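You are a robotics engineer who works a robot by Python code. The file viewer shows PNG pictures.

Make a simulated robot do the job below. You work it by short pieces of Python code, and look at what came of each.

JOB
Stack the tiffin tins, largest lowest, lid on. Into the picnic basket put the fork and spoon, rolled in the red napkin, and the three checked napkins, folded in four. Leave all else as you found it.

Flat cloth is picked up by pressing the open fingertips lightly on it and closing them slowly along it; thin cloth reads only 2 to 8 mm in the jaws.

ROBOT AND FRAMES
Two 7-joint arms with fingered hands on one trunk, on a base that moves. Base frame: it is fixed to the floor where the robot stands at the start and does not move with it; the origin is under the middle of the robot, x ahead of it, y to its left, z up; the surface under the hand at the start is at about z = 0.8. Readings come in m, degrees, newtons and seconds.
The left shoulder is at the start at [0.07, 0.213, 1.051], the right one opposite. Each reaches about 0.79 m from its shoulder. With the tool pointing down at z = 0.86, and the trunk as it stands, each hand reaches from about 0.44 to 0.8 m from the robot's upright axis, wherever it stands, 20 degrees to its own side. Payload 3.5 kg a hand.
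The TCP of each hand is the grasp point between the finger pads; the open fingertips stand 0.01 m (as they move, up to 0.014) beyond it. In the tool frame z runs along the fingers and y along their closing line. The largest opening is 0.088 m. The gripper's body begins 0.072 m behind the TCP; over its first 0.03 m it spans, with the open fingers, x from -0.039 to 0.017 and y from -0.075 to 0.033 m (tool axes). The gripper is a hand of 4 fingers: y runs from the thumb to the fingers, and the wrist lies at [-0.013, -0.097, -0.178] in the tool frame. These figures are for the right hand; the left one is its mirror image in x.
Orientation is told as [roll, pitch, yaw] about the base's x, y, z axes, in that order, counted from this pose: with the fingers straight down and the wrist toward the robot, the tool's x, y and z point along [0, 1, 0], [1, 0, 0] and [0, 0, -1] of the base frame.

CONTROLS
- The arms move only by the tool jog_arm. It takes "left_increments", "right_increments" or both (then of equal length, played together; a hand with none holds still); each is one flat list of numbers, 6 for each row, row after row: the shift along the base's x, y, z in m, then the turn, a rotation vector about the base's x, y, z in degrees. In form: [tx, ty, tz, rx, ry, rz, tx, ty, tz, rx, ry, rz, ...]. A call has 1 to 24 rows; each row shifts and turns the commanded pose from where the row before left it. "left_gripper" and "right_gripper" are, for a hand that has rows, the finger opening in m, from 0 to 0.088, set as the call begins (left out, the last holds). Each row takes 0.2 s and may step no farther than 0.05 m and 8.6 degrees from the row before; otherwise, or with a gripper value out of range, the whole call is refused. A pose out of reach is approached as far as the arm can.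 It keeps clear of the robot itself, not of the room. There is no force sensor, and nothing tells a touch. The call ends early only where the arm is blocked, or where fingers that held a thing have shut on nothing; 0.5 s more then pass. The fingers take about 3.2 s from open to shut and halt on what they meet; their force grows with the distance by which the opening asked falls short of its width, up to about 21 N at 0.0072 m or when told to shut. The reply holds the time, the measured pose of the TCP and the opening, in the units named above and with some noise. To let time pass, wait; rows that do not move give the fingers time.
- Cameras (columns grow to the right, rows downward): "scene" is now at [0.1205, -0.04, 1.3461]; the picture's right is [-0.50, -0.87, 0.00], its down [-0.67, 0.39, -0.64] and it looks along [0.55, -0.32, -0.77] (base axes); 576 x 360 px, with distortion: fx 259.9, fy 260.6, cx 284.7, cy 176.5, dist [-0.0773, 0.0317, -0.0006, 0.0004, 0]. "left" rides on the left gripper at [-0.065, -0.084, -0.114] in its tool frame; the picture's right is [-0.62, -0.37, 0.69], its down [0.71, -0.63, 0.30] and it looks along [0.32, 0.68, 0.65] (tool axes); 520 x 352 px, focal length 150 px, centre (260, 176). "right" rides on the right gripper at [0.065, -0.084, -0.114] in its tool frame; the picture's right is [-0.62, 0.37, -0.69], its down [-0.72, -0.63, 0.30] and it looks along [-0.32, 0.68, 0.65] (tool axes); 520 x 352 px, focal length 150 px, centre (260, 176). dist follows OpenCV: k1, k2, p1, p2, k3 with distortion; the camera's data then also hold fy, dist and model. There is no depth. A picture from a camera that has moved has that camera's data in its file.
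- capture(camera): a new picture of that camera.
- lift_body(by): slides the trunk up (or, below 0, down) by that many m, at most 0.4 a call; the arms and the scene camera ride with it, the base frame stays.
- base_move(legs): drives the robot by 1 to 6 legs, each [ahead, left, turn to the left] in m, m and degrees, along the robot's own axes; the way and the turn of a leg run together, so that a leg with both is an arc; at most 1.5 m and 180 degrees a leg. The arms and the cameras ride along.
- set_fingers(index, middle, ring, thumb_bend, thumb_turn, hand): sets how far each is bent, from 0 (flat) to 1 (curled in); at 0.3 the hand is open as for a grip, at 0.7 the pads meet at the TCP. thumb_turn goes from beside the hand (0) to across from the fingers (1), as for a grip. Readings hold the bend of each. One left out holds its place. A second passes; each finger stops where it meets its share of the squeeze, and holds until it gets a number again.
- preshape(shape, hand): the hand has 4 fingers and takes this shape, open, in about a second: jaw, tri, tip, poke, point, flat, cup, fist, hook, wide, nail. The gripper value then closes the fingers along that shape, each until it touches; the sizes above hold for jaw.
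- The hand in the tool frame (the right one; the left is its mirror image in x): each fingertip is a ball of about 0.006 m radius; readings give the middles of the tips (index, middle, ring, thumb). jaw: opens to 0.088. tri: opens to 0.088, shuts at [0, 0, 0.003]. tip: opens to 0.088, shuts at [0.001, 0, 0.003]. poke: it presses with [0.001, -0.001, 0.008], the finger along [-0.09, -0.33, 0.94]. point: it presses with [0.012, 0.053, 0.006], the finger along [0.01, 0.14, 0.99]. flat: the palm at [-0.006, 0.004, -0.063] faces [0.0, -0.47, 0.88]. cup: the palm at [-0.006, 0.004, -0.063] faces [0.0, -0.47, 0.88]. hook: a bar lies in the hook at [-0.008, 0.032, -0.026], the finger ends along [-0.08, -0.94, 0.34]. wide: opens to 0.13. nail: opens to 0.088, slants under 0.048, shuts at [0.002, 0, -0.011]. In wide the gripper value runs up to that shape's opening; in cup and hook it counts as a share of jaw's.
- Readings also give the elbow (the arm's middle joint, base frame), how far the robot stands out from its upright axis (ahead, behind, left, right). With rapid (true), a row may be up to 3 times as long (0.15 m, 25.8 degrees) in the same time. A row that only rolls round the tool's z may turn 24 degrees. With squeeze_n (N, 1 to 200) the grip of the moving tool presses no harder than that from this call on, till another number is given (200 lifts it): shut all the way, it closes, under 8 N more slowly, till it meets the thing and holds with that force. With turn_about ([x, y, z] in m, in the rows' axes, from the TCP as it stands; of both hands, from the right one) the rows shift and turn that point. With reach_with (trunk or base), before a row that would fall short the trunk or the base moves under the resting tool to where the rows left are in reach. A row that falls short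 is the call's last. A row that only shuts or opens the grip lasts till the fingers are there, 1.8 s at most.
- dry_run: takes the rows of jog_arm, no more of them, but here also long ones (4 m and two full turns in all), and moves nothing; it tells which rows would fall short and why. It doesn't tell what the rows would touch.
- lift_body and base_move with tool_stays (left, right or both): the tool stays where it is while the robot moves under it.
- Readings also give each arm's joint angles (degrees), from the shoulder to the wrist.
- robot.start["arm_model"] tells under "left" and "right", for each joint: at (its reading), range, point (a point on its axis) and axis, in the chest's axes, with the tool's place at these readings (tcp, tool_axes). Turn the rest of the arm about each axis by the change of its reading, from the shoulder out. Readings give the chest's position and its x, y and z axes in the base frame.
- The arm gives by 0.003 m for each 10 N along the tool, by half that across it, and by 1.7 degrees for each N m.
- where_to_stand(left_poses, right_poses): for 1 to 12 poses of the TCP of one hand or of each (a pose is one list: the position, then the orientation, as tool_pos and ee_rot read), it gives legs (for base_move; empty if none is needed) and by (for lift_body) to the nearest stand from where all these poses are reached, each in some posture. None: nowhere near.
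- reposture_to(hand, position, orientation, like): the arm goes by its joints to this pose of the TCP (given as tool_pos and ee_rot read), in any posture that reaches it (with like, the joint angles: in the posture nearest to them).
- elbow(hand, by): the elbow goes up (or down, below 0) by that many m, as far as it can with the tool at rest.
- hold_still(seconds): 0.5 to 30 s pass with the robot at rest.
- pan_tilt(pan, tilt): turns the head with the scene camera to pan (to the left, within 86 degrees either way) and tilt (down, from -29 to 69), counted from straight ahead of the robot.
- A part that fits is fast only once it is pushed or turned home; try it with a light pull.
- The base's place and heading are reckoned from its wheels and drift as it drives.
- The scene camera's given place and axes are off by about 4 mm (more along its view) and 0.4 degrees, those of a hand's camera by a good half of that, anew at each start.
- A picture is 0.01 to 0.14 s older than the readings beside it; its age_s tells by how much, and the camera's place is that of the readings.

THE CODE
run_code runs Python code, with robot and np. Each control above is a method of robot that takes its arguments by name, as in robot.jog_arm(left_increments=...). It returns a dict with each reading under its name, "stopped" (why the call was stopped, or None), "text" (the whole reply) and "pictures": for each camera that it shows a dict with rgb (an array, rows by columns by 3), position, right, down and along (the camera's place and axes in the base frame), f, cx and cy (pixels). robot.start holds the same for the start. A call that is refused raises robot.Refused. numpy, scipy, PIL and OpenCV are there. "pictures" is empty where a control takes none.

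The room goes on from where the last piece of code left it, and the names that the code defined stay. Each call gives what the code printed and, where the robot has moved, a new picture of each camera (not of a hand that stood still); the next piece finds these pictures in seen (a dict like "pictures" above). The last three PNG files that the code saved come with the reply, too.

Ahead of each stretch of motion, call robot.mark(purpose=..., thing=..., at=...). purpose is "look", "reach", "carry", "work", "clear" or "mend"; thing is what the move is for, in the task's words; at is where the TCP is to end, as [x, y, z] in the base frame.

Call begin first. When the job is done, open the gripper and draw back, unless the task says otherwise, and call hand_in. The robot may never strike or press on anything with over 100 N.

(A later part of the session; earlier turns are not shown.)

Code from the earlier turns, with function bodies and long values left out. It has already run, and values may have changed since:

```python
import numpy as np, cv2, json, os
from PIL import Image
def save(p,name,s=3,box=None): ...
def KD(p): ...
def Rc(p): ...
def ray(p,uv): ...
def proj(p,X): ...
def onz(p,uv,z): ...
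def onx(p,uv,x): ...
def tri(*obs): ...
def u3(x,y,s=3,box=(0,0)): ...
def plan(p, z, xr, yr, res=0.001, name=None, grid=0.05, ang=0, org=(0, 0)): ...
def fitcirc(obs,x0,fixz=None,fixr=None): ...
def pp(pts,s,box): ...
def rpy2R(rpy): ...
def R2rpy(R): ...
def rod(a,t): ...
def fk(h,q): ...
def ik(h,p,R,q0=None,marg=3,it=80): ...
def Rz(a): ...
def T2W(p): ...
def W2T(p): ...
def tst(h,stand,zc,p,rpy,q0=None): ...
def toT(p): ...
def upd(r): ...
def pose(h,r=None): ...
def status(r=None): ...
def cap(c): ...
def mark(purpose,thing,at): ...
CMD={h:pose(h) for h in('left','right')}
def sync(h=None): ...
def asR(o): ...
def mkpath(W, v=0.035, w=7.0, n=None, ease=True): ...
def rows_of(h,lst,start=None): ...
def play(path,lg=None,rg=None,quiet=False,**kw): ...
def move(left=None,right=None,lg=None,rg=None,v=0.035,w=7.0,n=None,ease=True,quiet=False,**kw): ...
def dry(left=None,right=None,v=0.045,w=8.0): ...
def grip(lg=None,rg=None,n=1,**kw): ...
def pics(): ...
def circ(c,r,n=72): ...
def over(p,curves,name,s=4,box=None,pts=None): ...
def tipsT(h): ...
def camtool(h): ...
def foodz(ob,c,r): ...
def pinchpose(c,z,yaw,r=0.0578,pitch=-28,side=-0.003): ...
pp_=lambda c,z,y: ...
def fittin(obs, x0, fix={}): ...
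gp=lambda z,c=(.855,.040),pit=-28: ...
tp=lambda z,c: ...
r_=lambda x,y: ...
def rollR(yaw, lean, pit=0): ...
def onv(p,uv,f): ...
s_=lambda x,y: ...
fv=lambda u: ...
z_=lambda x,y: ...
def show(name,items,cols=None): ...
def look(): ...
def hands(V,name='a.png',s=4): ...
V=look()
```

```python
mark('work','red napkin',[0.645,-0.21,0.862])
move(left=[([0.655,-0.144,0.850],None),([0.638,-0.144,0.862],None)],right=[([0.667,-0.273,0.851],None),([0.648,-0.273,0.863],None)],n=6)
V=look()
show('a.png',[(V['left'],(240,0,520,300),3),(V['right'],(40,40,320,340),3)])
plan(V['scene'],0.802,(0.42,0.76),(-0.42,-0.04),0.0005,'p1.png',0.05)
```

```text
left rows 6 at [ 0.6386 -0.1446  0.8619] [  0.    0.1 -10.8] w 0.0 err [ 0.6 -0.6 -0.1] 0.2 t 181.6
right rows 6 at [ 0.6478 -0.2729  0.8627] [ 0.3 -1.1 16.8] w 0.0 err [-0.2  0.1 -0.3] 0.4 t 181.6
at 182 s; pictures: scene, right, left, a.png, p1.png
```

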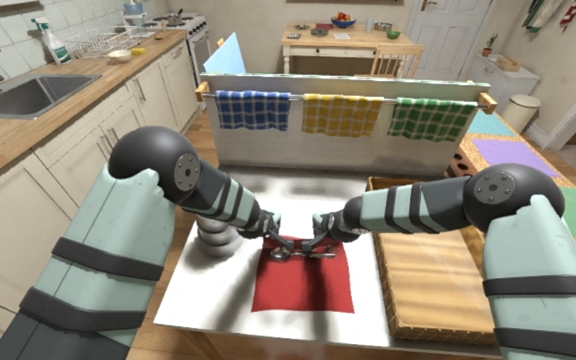

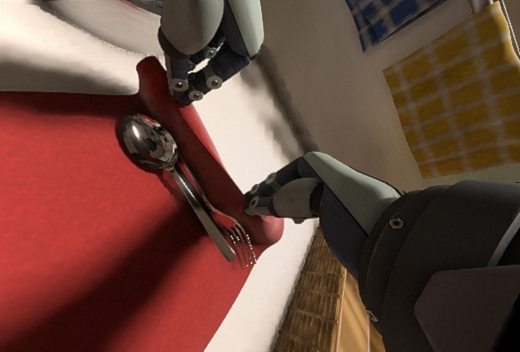

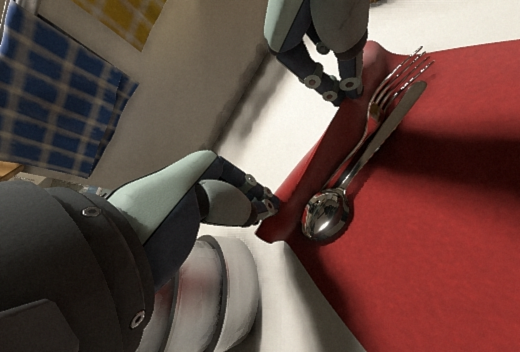

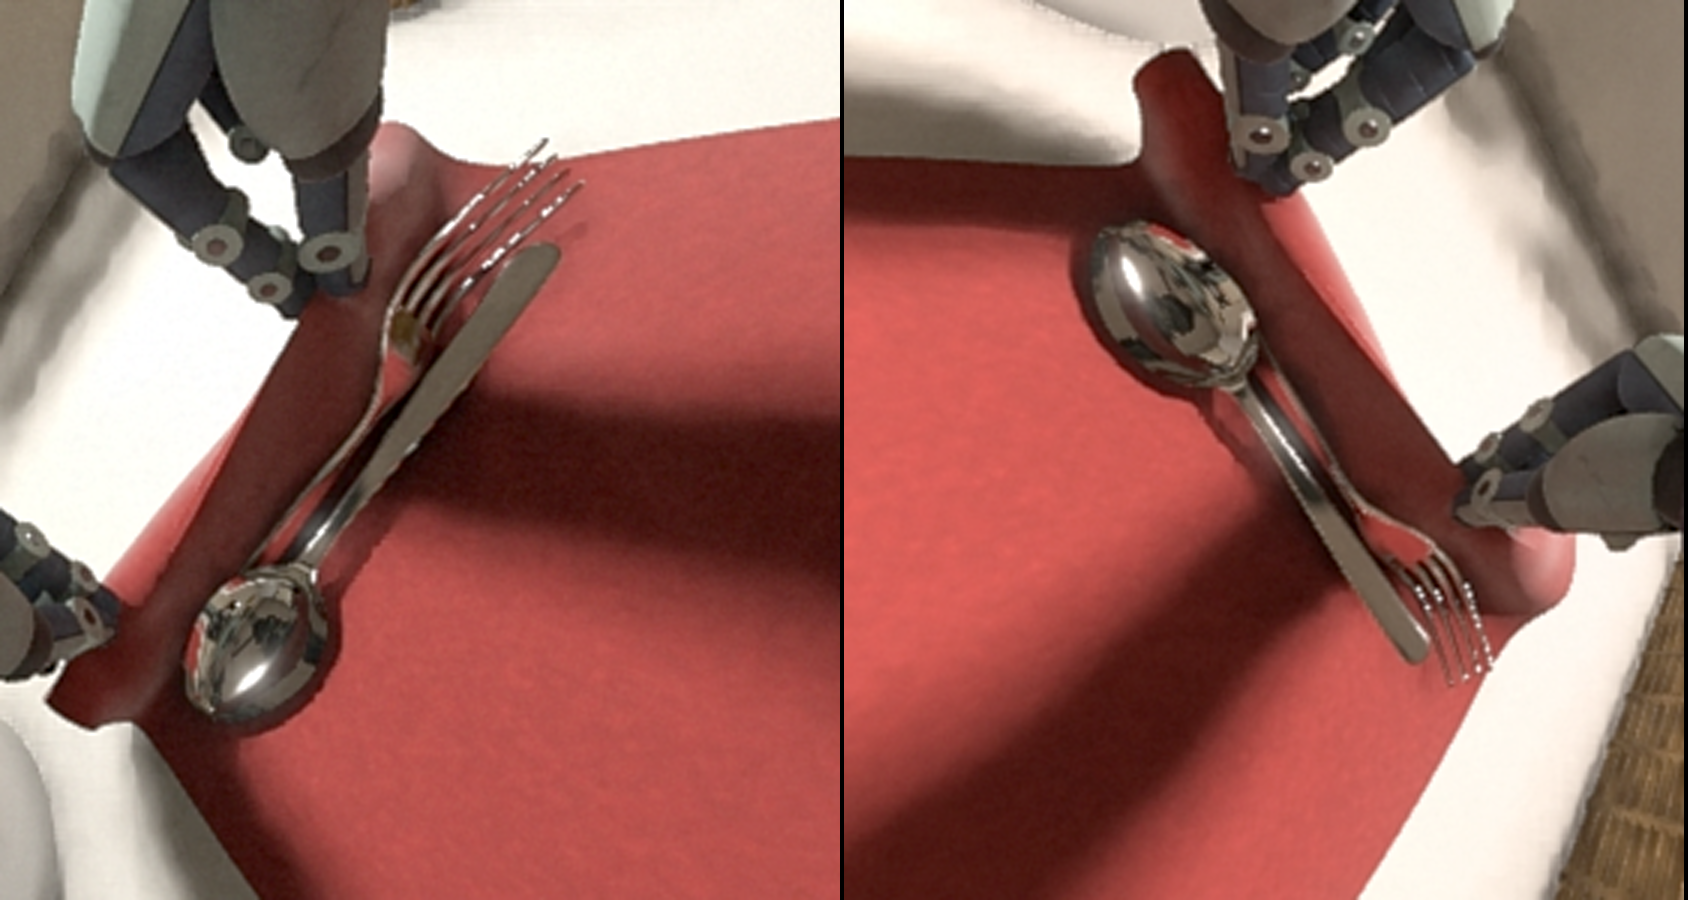

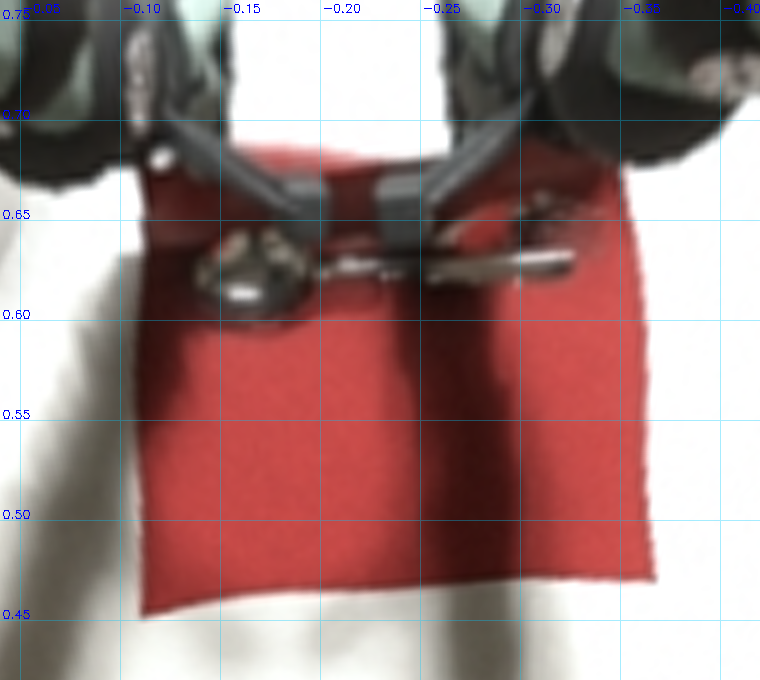

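```python
mark('work','red napkin',[0.595,-0.21,0.845])
L=[([0.612,-0.144,0.858],[0,-8,-11]),([0.590,-0.144,0.842],[0,-18,-11])]
R=[([0.620,-0.273,0.861],[0,-9,16]),([0.594,-0.273,0.846],[0,-19,14])]
dry(left=L,right=R)
move(left=L,right=R,n=6)
V=look()
show('a.png',[(V['left'],(240,0,520,300),3),(V['right'],(40,40,320,340),3)])
plan(V['scene'],0.802,(0.42,0.76),(-0.42,-0.04),0.0005,'p1.png',0.05)
```

```text
every row is in reach
left fingertips at the last pose, as now bent (base frame): [[0.553, -0.253, 0.839], [0.561, -0.24, 0.838], [0.563, -0.224, 0.842], [0.552, -0.246, 0.838]]
right fingertips at the last pose, as now bent (base frame): [[0.539, -0.366, 0.843], [0.54, -0.378, 0.842], [0.515, -0.396, 0.896], [0.531, -0.374, 0.84]]
left rows 6 at [ 0.5899 -0.1447  0.843 ] [  0.1 -17.9 -11.2] w 0.0 err [-0.1 -0.7  1. ] 0.2 t 183.2
right rows 6 at [ 0.5931 -0.2728  0.8455] [  0.2 -19.   13.8] w 0.0 err [-0.9  0.2 -0.5] 0.2 t 183.2
at 183 s; pictures: scene, right, left, a.png, p1.png
```

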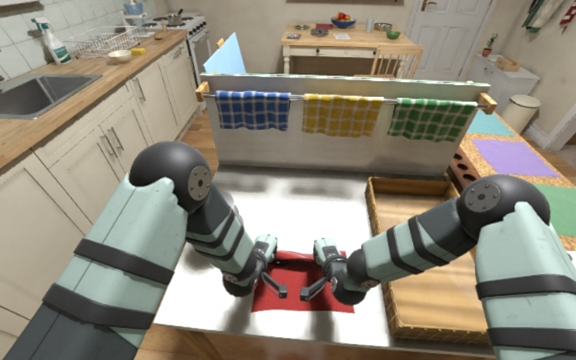

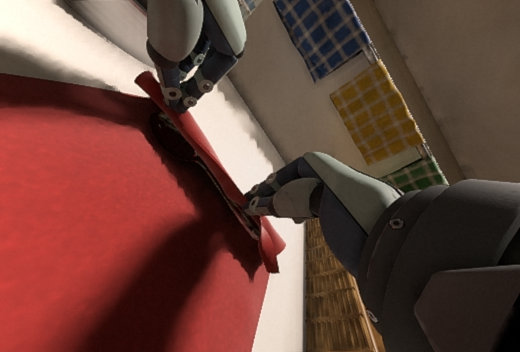

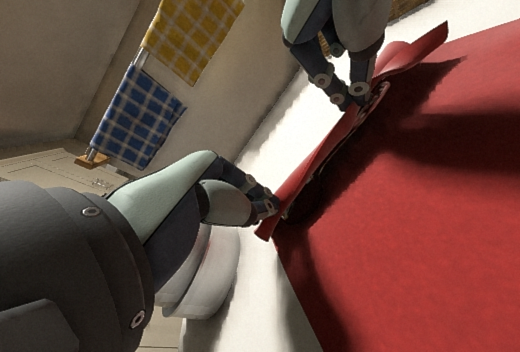

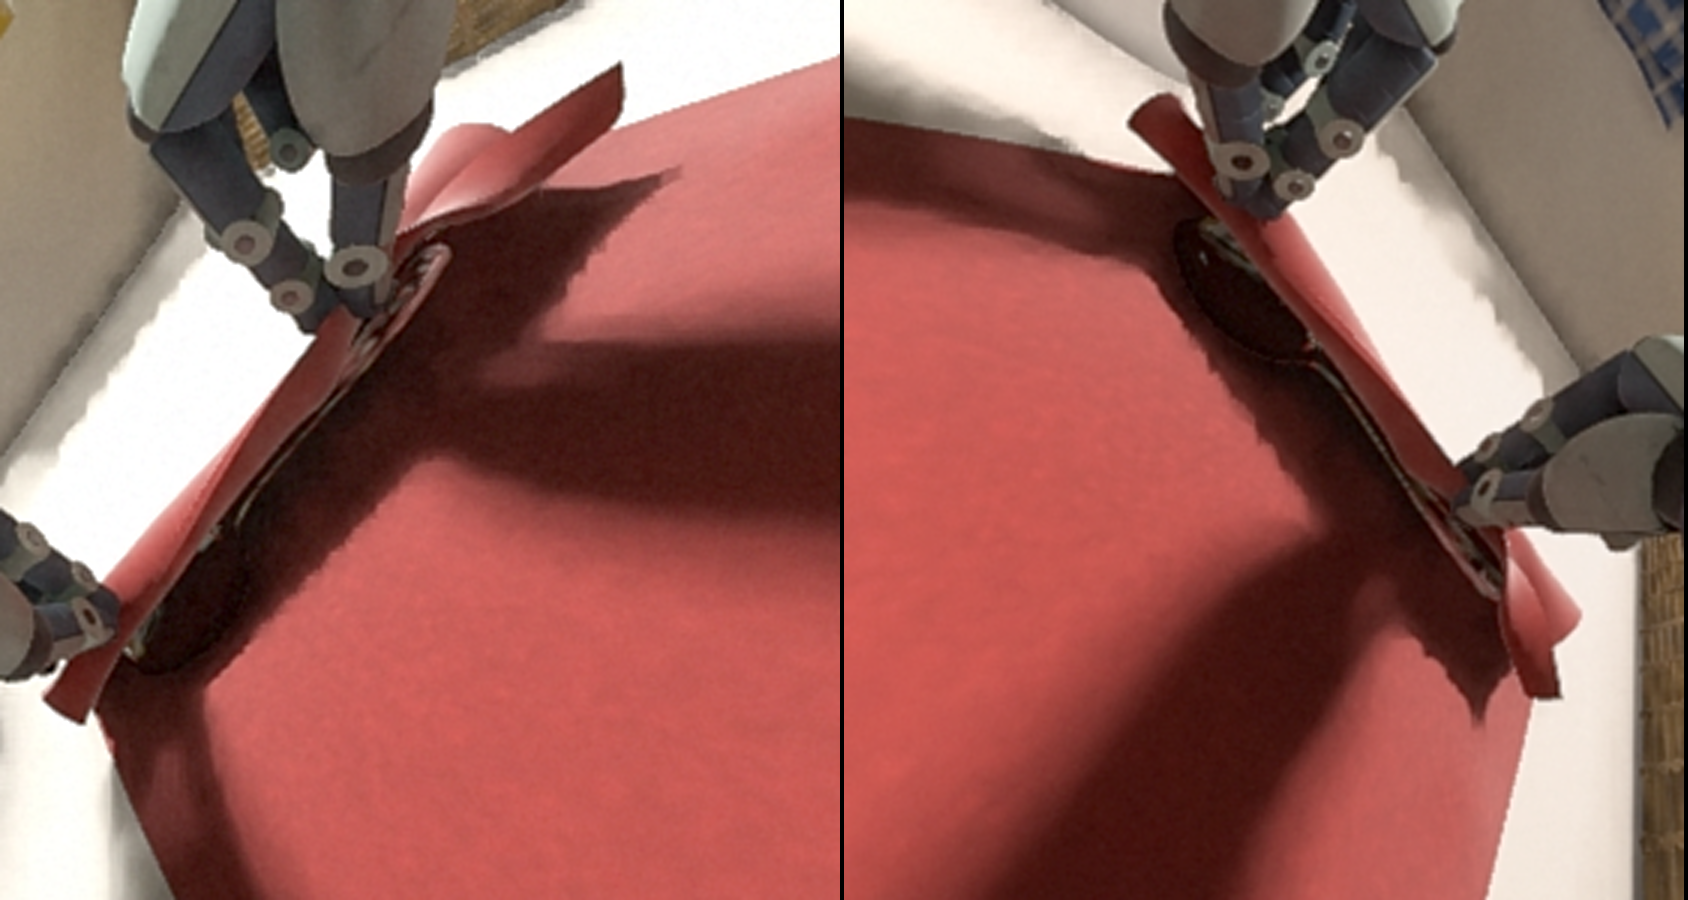

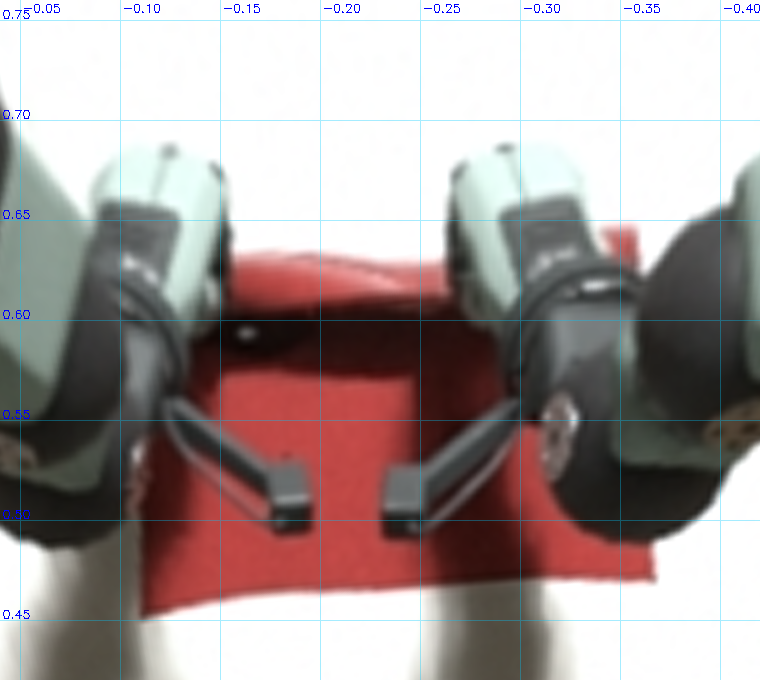

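```python
mark('work','red napkin',[0.57,-0.21,0.823])
L=[([0.574,-0.144,0.833],[0,-20,-11]),([0.566,-0.144,0.821],[0,-20,-11])]
R=[([0.580,-0.273,0.836],[0,-20,14]),([0.573,-0.273,0.823],[0,-20,14])]
move(left=L,right=R,n=4)
V=look()
show('a.png',[(V['left'],(240,0,520,300),3),(V['right'],(40,40,320,340),3)])
plan(V['scene'],0.802,(0.42,0.76),(-0.42,-0.04),0.0005,'p1.png',0.05)
```

```text
left rows 4 at [ 0.5659 -0.1444  0.8215] [  0.2 -19.8 -11.3] w 0.0 err [-0.1 -0.4  0.5] 0.4 t 184.5
right rows 4 at [ 0.5723 -0.273   0.8229] [  0.1 -19.9  13.8] w 0.0 err [-0.7  0.  -0.1] 0.2 t 184.5
at 184 s; pictures: scene, right, left, a.png, p1.png
```

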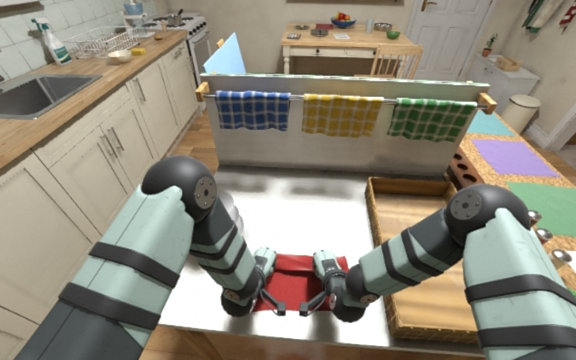

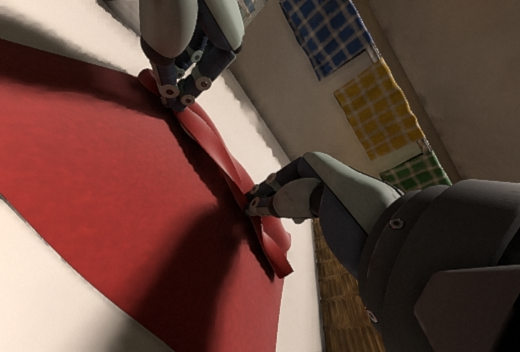

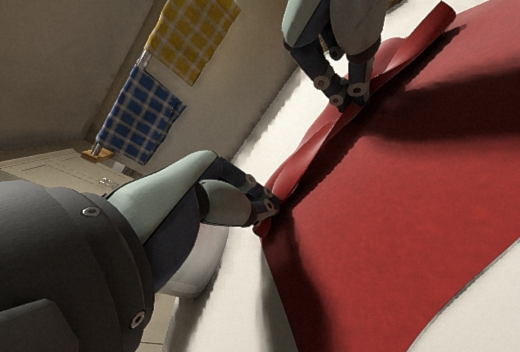

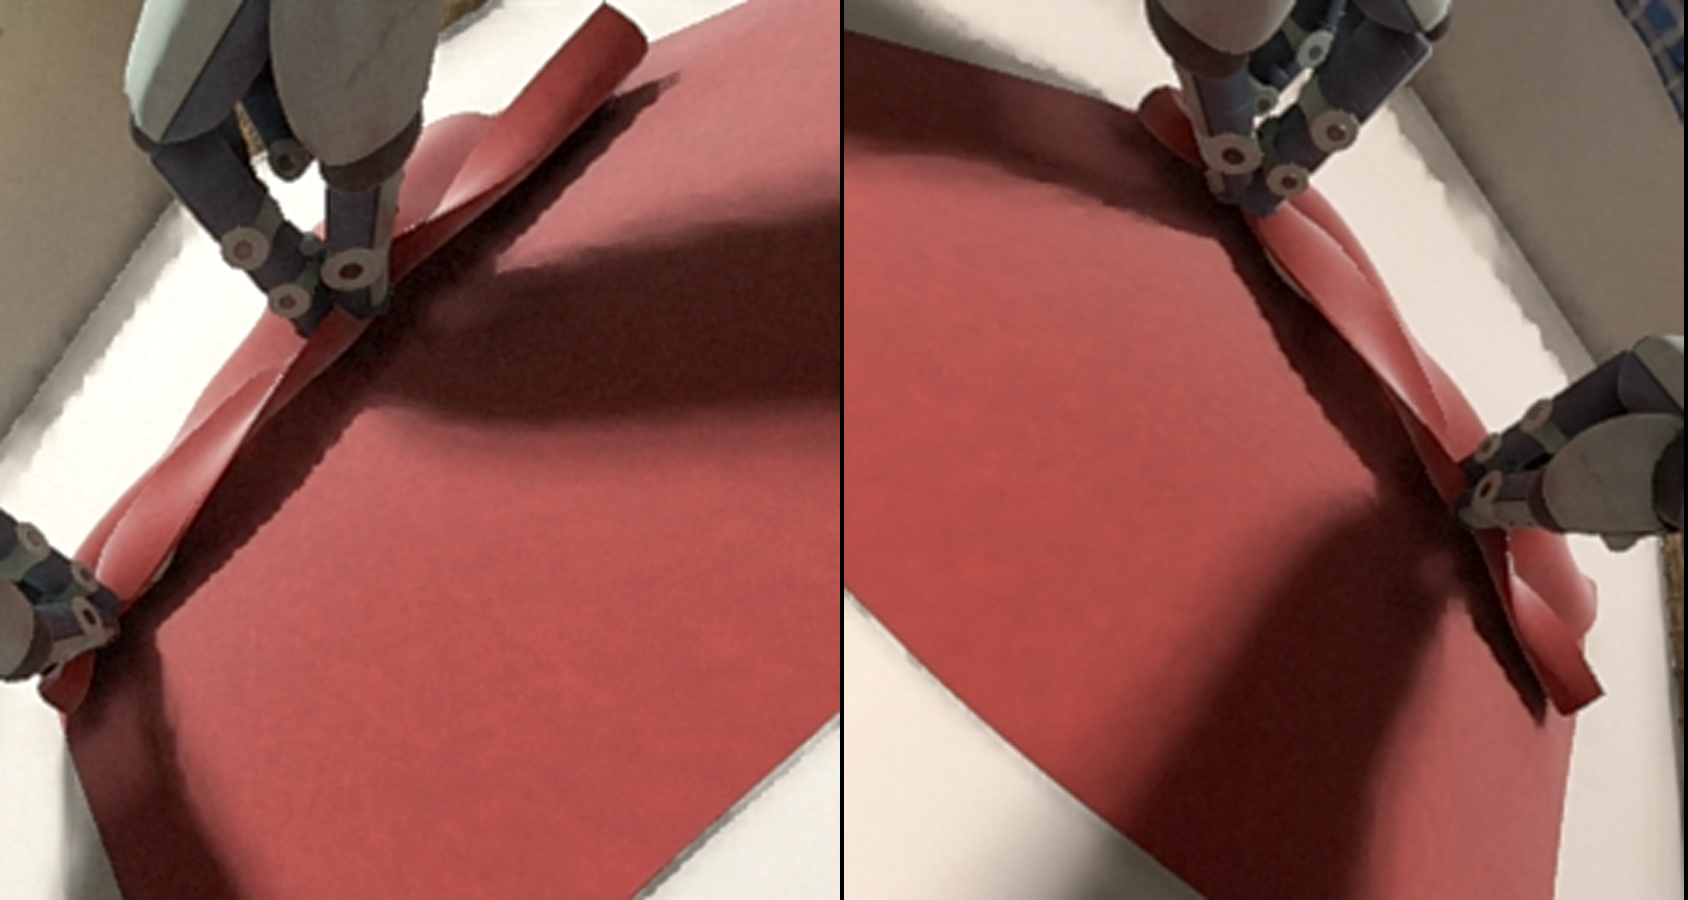

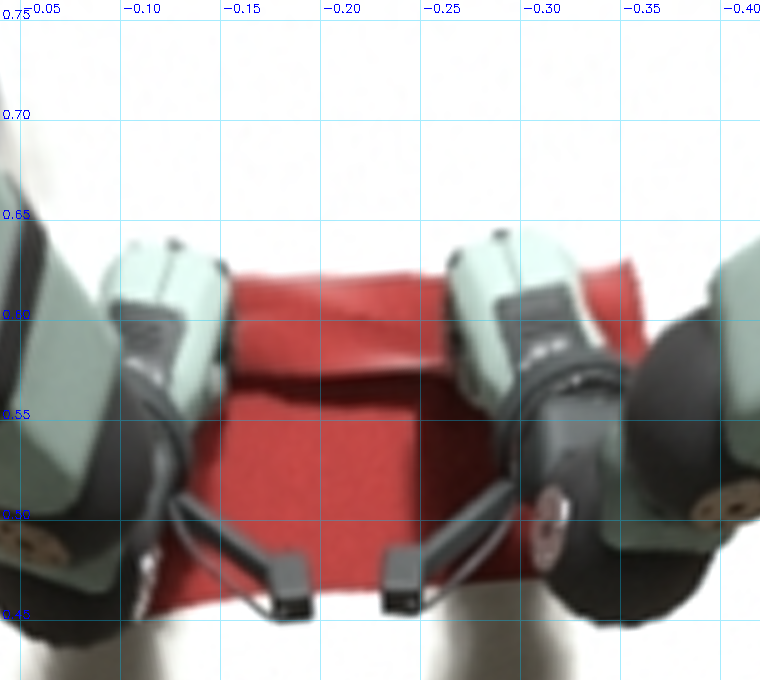

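```python
mark('clear','red napkin',[0.555,-0.21,0.84])
move(left=[([0.565,-0.144,0.825],None)],right=[([0.572,-0.273,0.827],None)],lg=0.034,rg=0.034,n=3,squeeze_n=200)
move(left=[([0.548,-0.144,0.840],[0,-14,-10])],right=[([0.555,-0.280,0.842],[0,-14,13])],n=3)
V=look()
show('a.png',[(V['left'],(200,0,520,300),3),(V['right'],(40,40,360,340),3)])
plan(V['scene'],0.802,(0.42,0.76),(-0.42,-0.04),0.0005,'p1.png',0.05)
```

```text
left rows 3 at [ 0.5655 -0.1436  0.8253] [  0.2 -19.8 -11.3] w 0.0315 err [0.5 0.4 0.3] 0.4 t 185.5
right rows 3 at [ 0.5713 -0.2728  0.8265] [  0.1 -19.9  13.8] w 0.0339 err [-0.7  0.2 -0.5] 0.2 t 185.5
left rows 3 at [ 0.5481 -0.1442  0.84  ] [ -0.  -14.1  -9.9] w 0.0318 err [ 0.1 -0.2 -0. ] 0.1 t 186.5
right rows 3 at [ 0.5541 -0.2805  0.8414] [ -0.1 -14.1  13.2] w 0.0353 err [-0.9 -0.5 -0.6] 0.2 t 186.5
at 186 s; pictures: scene, right, left, a.png, p1.png
```

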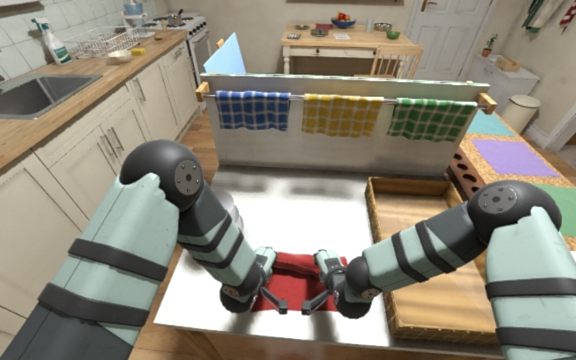

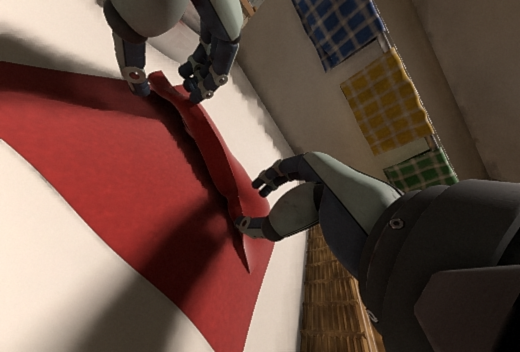

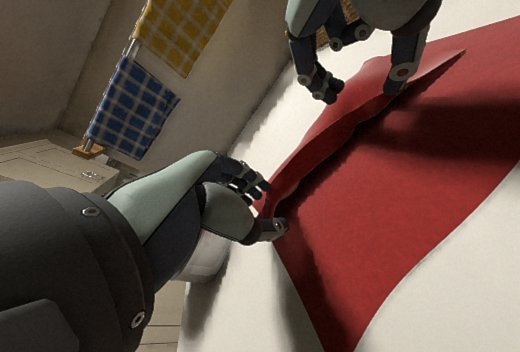

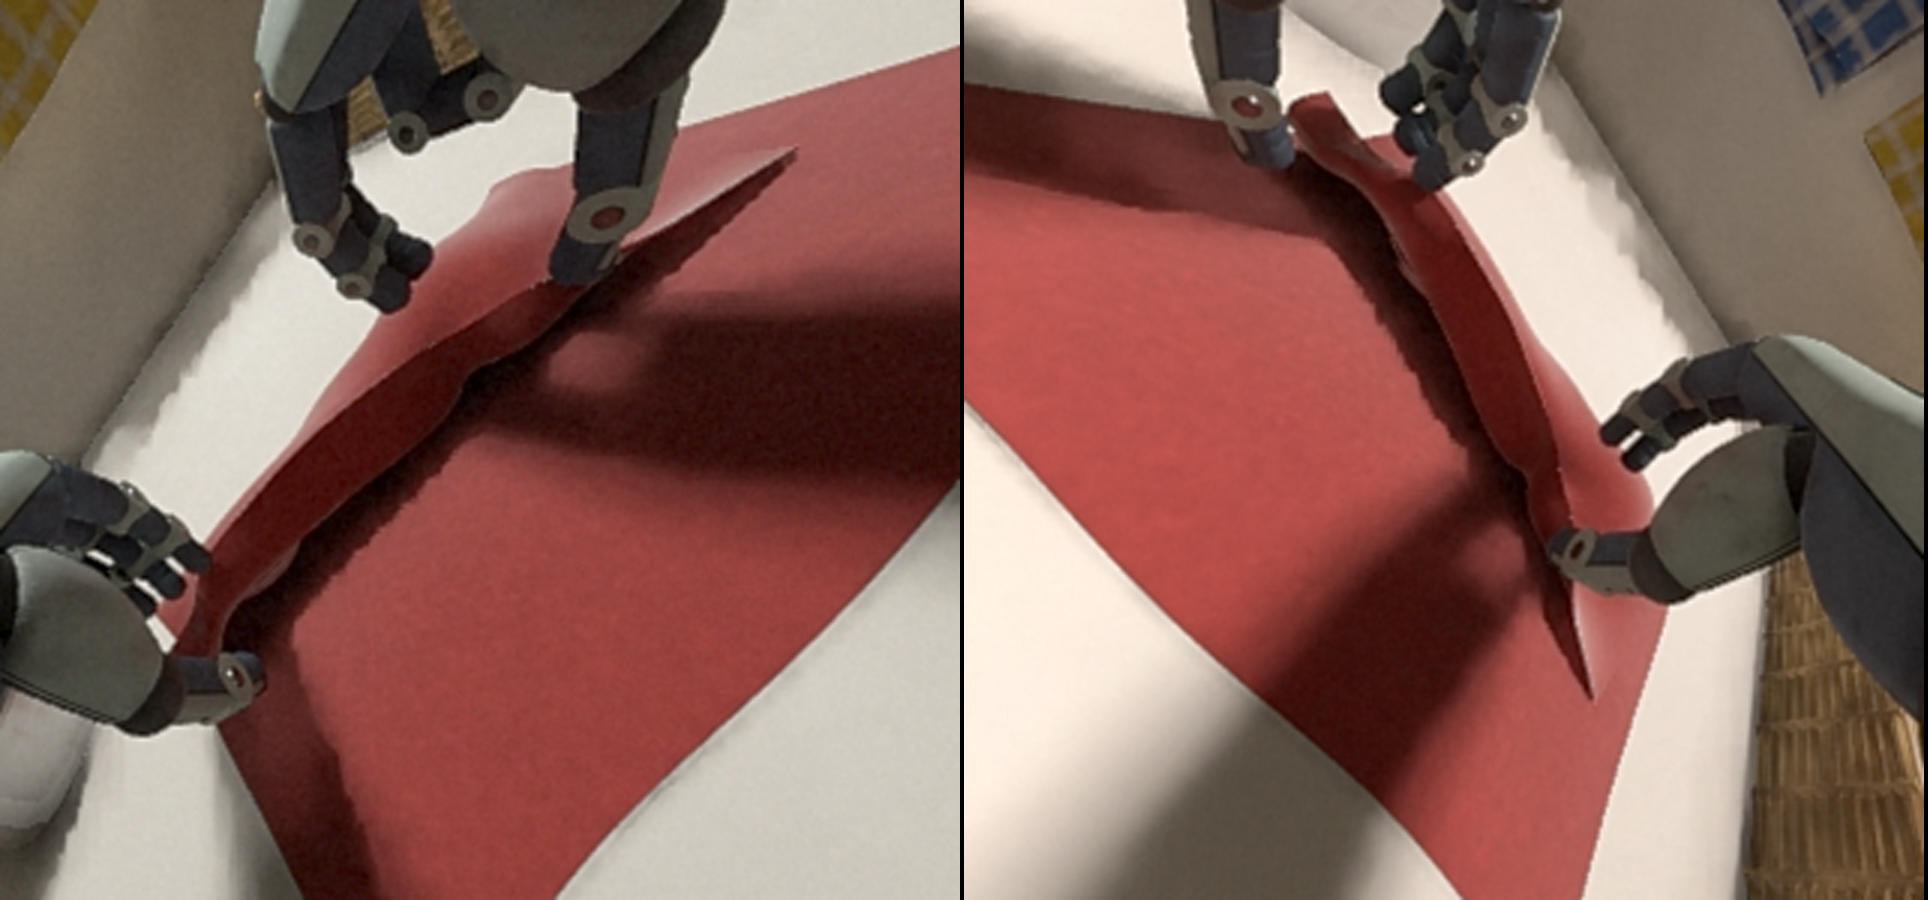

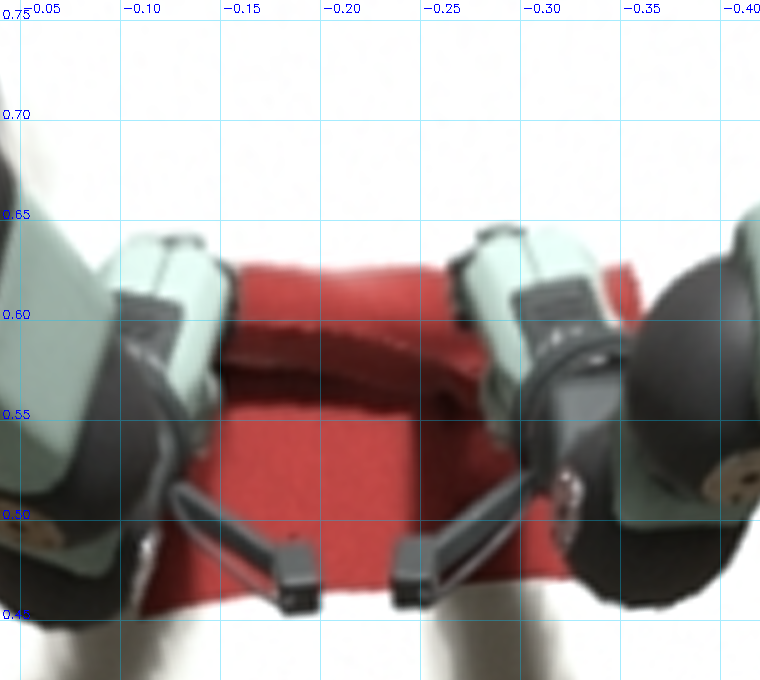

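```python
mark('reach','red napkin',[0.485,-0.235,0.822])
L=[([0.520,-0.146,0.846],[0,-8,-6]),([0.480,-0.148,0.824],[0,0,-2])]
R=[([0.530,-0.300,0.848],[0,-8,9]),([0.497,-0.322,0.826],[0,-1,3])]
dry(left=L,right=R)
move(left=L,right=R,n=6)
print(tipsT('left'));print(tipsT('right'));status()
V=look()
a=plan(V['left'],0.802,(0.42,0.66),(-0.40,-0.08),0.0004,None,0.02)
b=plan(V['right'],0.802,(0.42,0.66),(-0.40,-0.08),0.0004,None,0.02)
Image.fromarray(np.hstack([a,b])).save('p1.png')
plan(V['scene'],0.802,(0.42,0.76),(-0.42,-0.04),0.0005,'p2.png',0.05)
```

```text
every row is in reach
left fingertips at the last pose, as now bent (base frame): [[0.467, -0.241, 0.82], [0.471, -0.226, 0.821], [0.473, -0.214, 0.824], [0.423, -0.226, 0.821]]
right fingertips at the last pose, as now bent (base frame): [[0.455, -0.401, 0.823], [0.454, -0.414, 0.823], [0.422, -0.425, 0.871], [0.408, -0.402, 0.823]]
left rows 6 at [ 0.4803 -0.1484  0.8242] [ 0.   0.1 -2.1] w 0.0318 err [ 0.3 -0.4  0.2] 0.1 t 188.2
right rows 6 at [ 0.4961 -0.3217  0.8255] [-0.1 -1.2  3. ] w 0.0353 err [-0.9  0.3 -0.5] 0.2 t 188.2
[[ 0.503  -0.1543  0.82  ]
 [ 0.5036 -0.1393  0.8206]
 [ 0.5038 -0.1262  0.8242]
 [ 0.4564 -0.1475  0.8214]]
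[[ 0.5188 -0.3135  0.8234]
 [ 0.52   -0.3276  0.8233]
 [ 0.49   -0.3432  0.8714]
 [ 0.4722 -0.3228  0.8227]]
t 188.2 stopped None base [ 0.0771 -0.2227] 0.0 zc 1.1702
  left [ 0.4803 -0.1484  0.8242] [ 0.   0.1 -2.1] w 0.0318 jaw q [116.0, -9.4, 31.6, 126.6, 43.4, 40.5, 32.4] elb [ 0.42 -0.07  1.28]
  right [ 0.4961 -0.3217  0.8255] [-0.1 -1.2  3. ] w 0.0353 tri q [105.0, 13.7, 44.9, 125.5, 55.7, 47.5, 13.1] elb [ 0.43 -0.49  1.23]
at 188 s; pictures: scene, right, left, p1.png, p2.png
```

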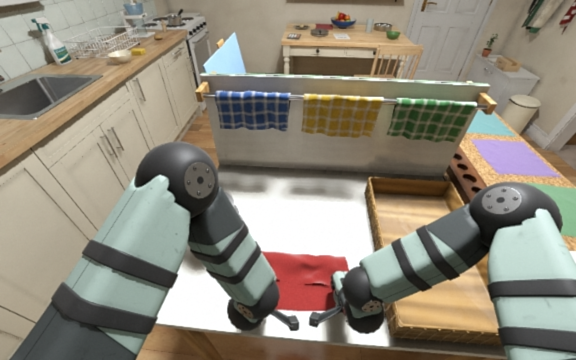

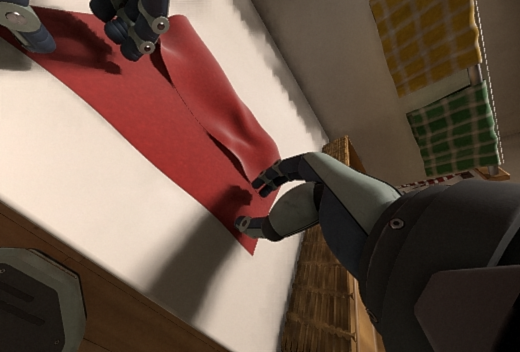

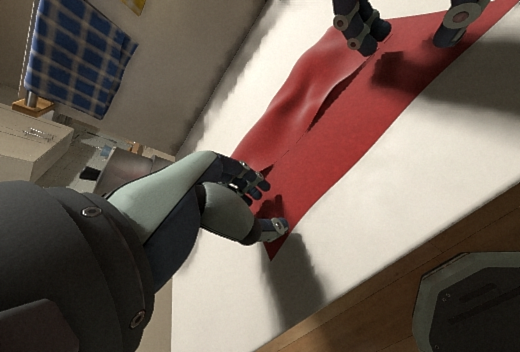

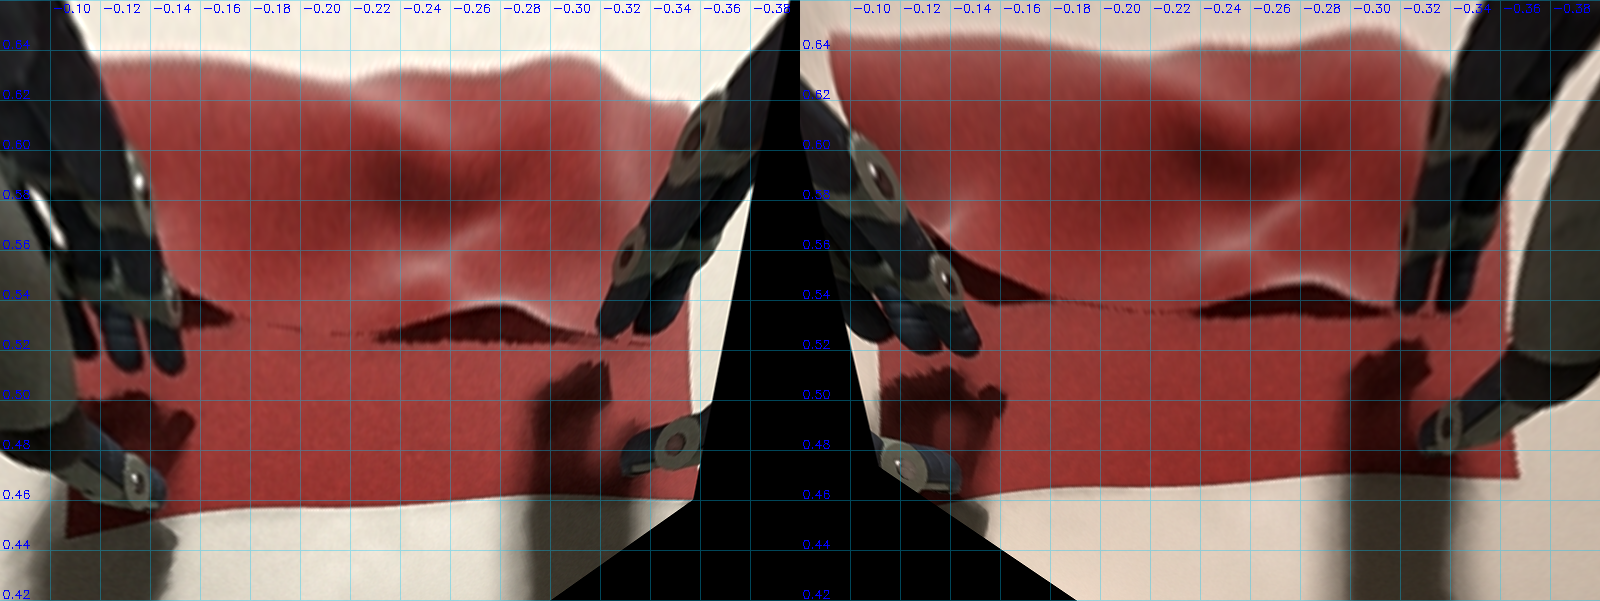

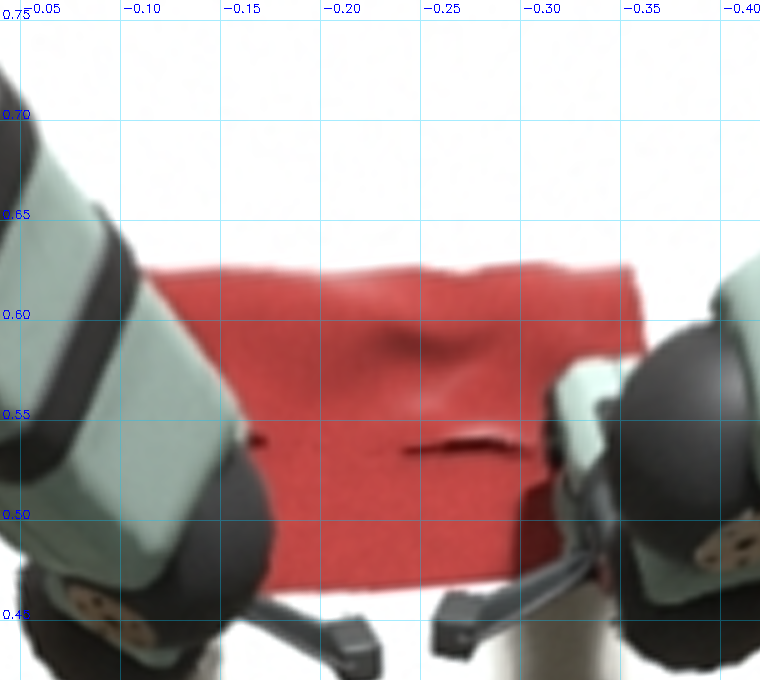

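```python
mark('reach','red napkin',[0.49,-0.235,0.81])
move(left=[([0.4825,-0.148,0.8095],[0,-1,-2])],right=[([0.4985,-0.322,0.8115],[0,-0.3,3])],n=3)
print(tipsT('left'));print(tipsT('right'))
V=look()
show('a.png',[(V['left'],(200,130,340,270),6),(V['right'],(180,130,320,270),6)])
```

```text
left rows 3 at [ 0.4823 -0.1482  0.8107] [ 0.3 -0.8 -2.1] w 0.0318 err [-0.2 -0.2  1.2] 0.4 t 189.2
right rows 3 at [ 0.4982 -0.3221  0.8113] [-0.1 -0.7  3.1] w 0.0353 err [-0.3 -0.1 -0.2] 0.4 t 189.2
[[ 0.505  -0.1542  0.8068]
 [ 0.5057 -0.1392  0.8075]
 [ 0.5058 -0.1261  0.8111]
 [ 0.4584 -0.1474  0.8076]]
[[ 0.5208 -0.3138  0.809 ]
 [ 0.5221 -0.3279  0.8089]
 [ 0.4925 -0.3435  0.8573]
 [ 0.4743 -0.3232  0.8087]]
at 189 s; pictures: scene, right, left, a.png
```

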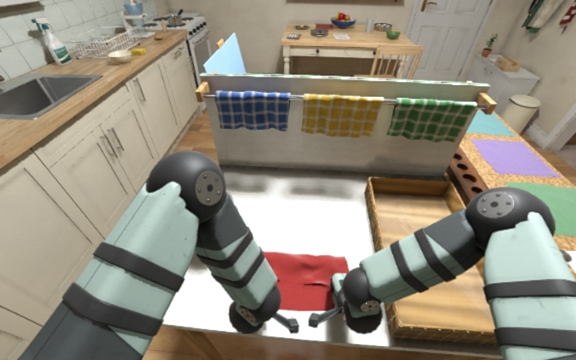

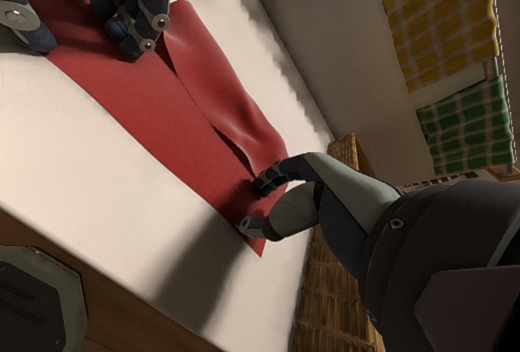

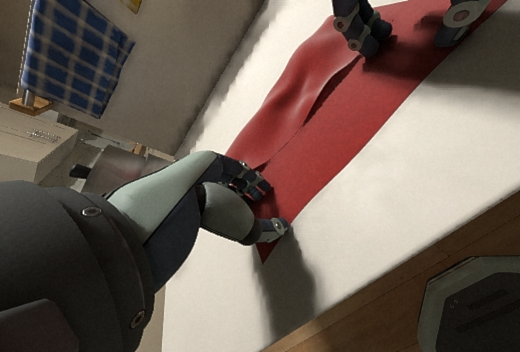

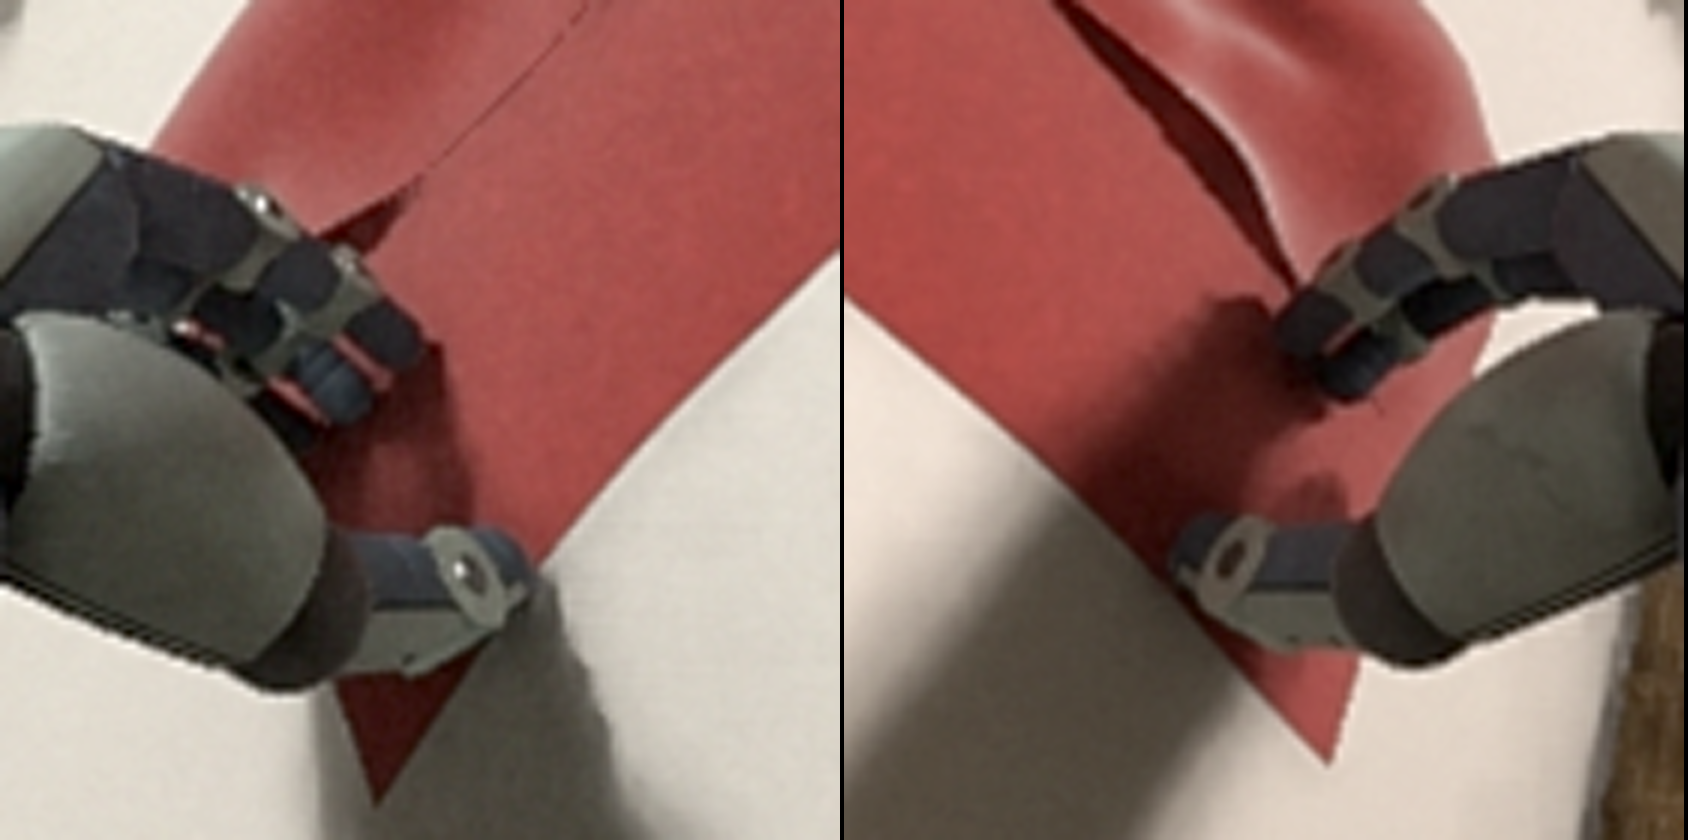

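```python
move(right=[([0.4985,-0.322,0.8092],[0,-0.3,3])],n=1)
e=pose('right')[0][2]-CMD['right'][0][2]
zr=CMD['right'][0][2]+np.clip(e-0.0014,-0.0015,0.002)
mark('work','red napkin',[0.495,-0.235,0.81])
move(left=[([0.4875,-0.148,0.8095],[0,-1.2,-2])],right=[([0.5035,-0.322,zr],[0,-0.3,3])],lg=0,rg=0,n=8,squeeze_n=10,ease=False)
print(tipsT('left'));print(tipsT('right'))
V=look()
show('a.png',[(V['left'],(200,130,340,270),6),(V['right'],(180,130,320,270),6)])
```

```text
right rows 1 at [ 0.4983 -0.3219  0.8104] [-0.1 -0.1  3.1] w 0.0357 err [-0.2  0.1  1.2] 0.2 t 189.8
left rows 8 at [ 0.4867 -0.1481  0.8103] [ 0.2 -0.9 -2.1] w 0.0 err [-0.8 -0.1  0.8] 0.4 t 193.7
right rows 8 at [ 0.5021 -0.3214  0.8104] [-0.  -0.2  3.1] w 0.0 err [-1.4  0.6  1.4] 0.1 t 193.7
[[ 0.4888 -0.1522  0.8065]
 [ 0.4853 -0.1386  0.8076]
 [ 0.4858 -0.1249  0.8102]
 [ 0.483  -0.1464  0.8079]]
[[ 0.5031 -0.315   0.807 ]
 [ 0.4993 -0.3283  0.8087]
 [ 0.4995 -0.3424  0.8653]
 [ 0.4982 -0.3207  0.8077]]
at 194 s; pictures: scene, right, left, a.png
```

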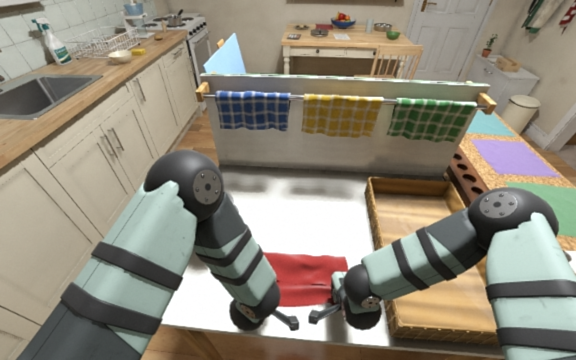

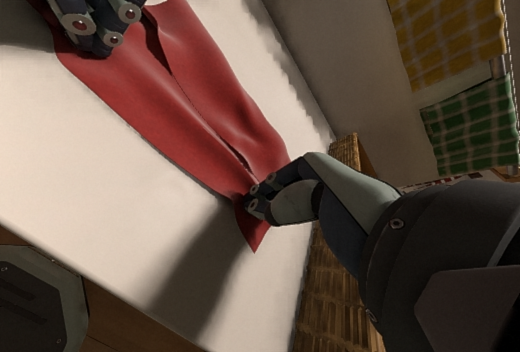

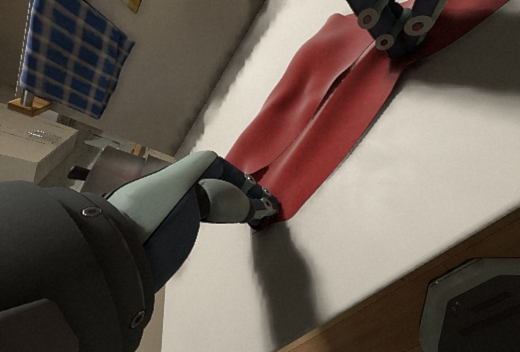

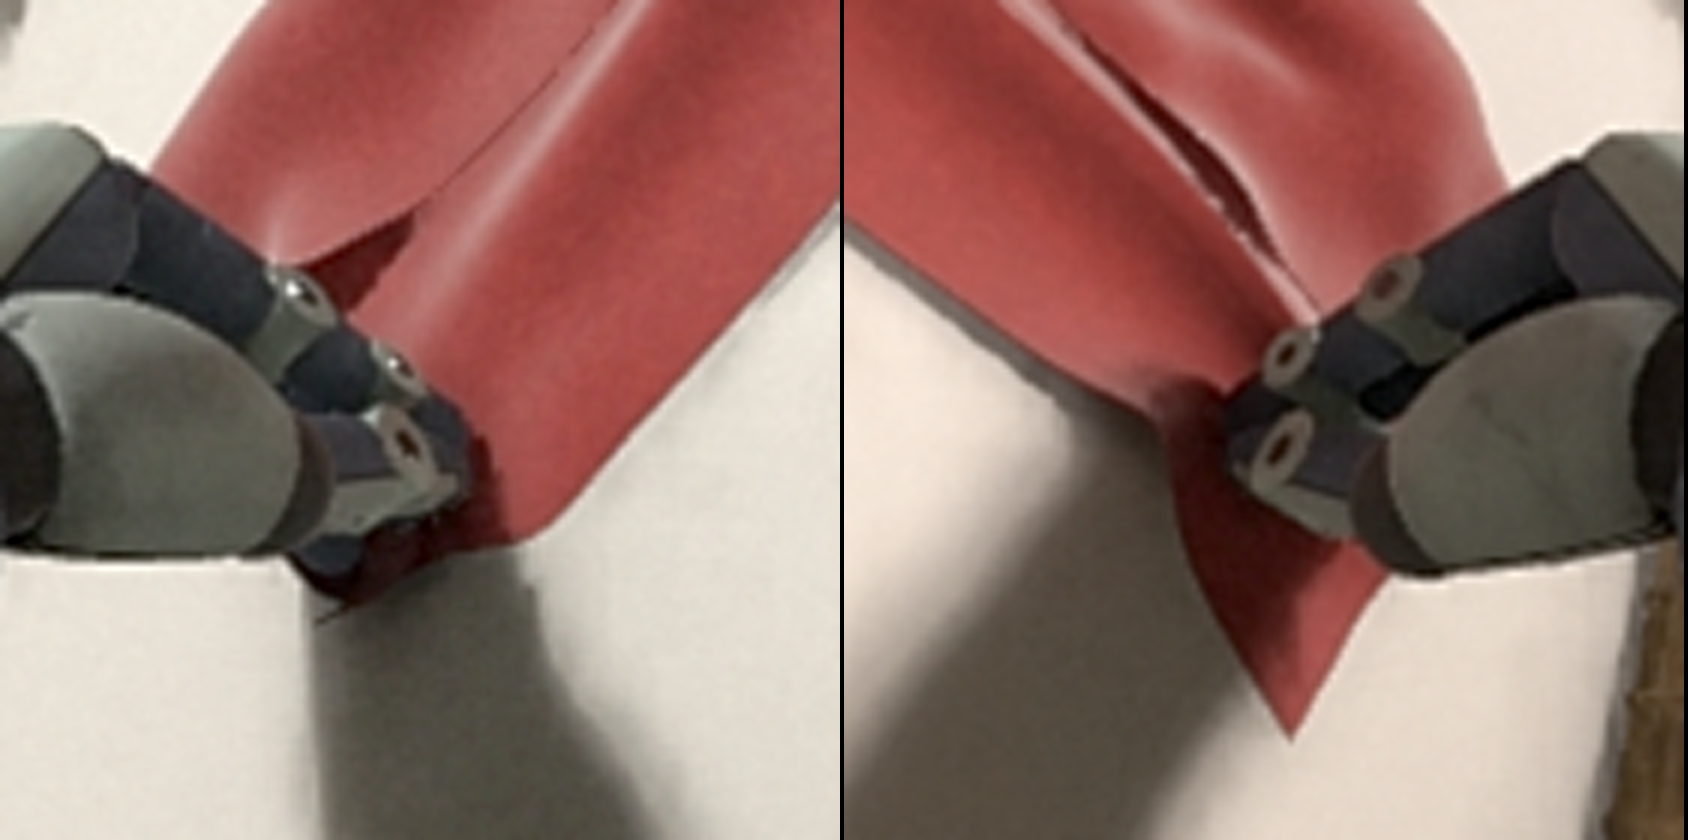

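```python
mark('work','red napkin',[0.50,-0.235,0.835])
move(left=[([0.492,-0.148,0.833],[0,-1.2,-2])],right=[([0.507,-0.322,0.834],[0,-0.3,3])],n=3)
print(tipsT('left'));print(tipsT('right'))
V=look()
show('a.png',[(V['left'],(200,0,520,300),3),(V['right'],(0,0,320,300),3)])
```

```text
left rows 3 at [ 0.4919 -0.1491  0.8337] [ 0.2 -0.8 -2.1] w 0.0 err [-0.1 -1.1  0.7] 0.5 t 194.7
right rows 3 at [ 0.5055 -0.3222  0.8333] [-0.1 -0.1  3.1] w 0.0 err [-1.5 -0.2 -0.7] 0.2 t 194.7
[[ 0.4951 -0.155   0.8304]
 [ 0.4915 -0.1399  0.8316]
 [ 0.4949 -0.1256  0.8344]
 [ 0.488  -0.1484  0.8297]]
[[ 0.5071 -0.3148  0.8307]
 [ 0.5051 -0.3309  0.8315]
 [ 0.5037 -0.3437  0.8883]
 [ 0.5024 -0.3215  0.8331]]
at 195 s; pictures: scene, right, left, a.png
```

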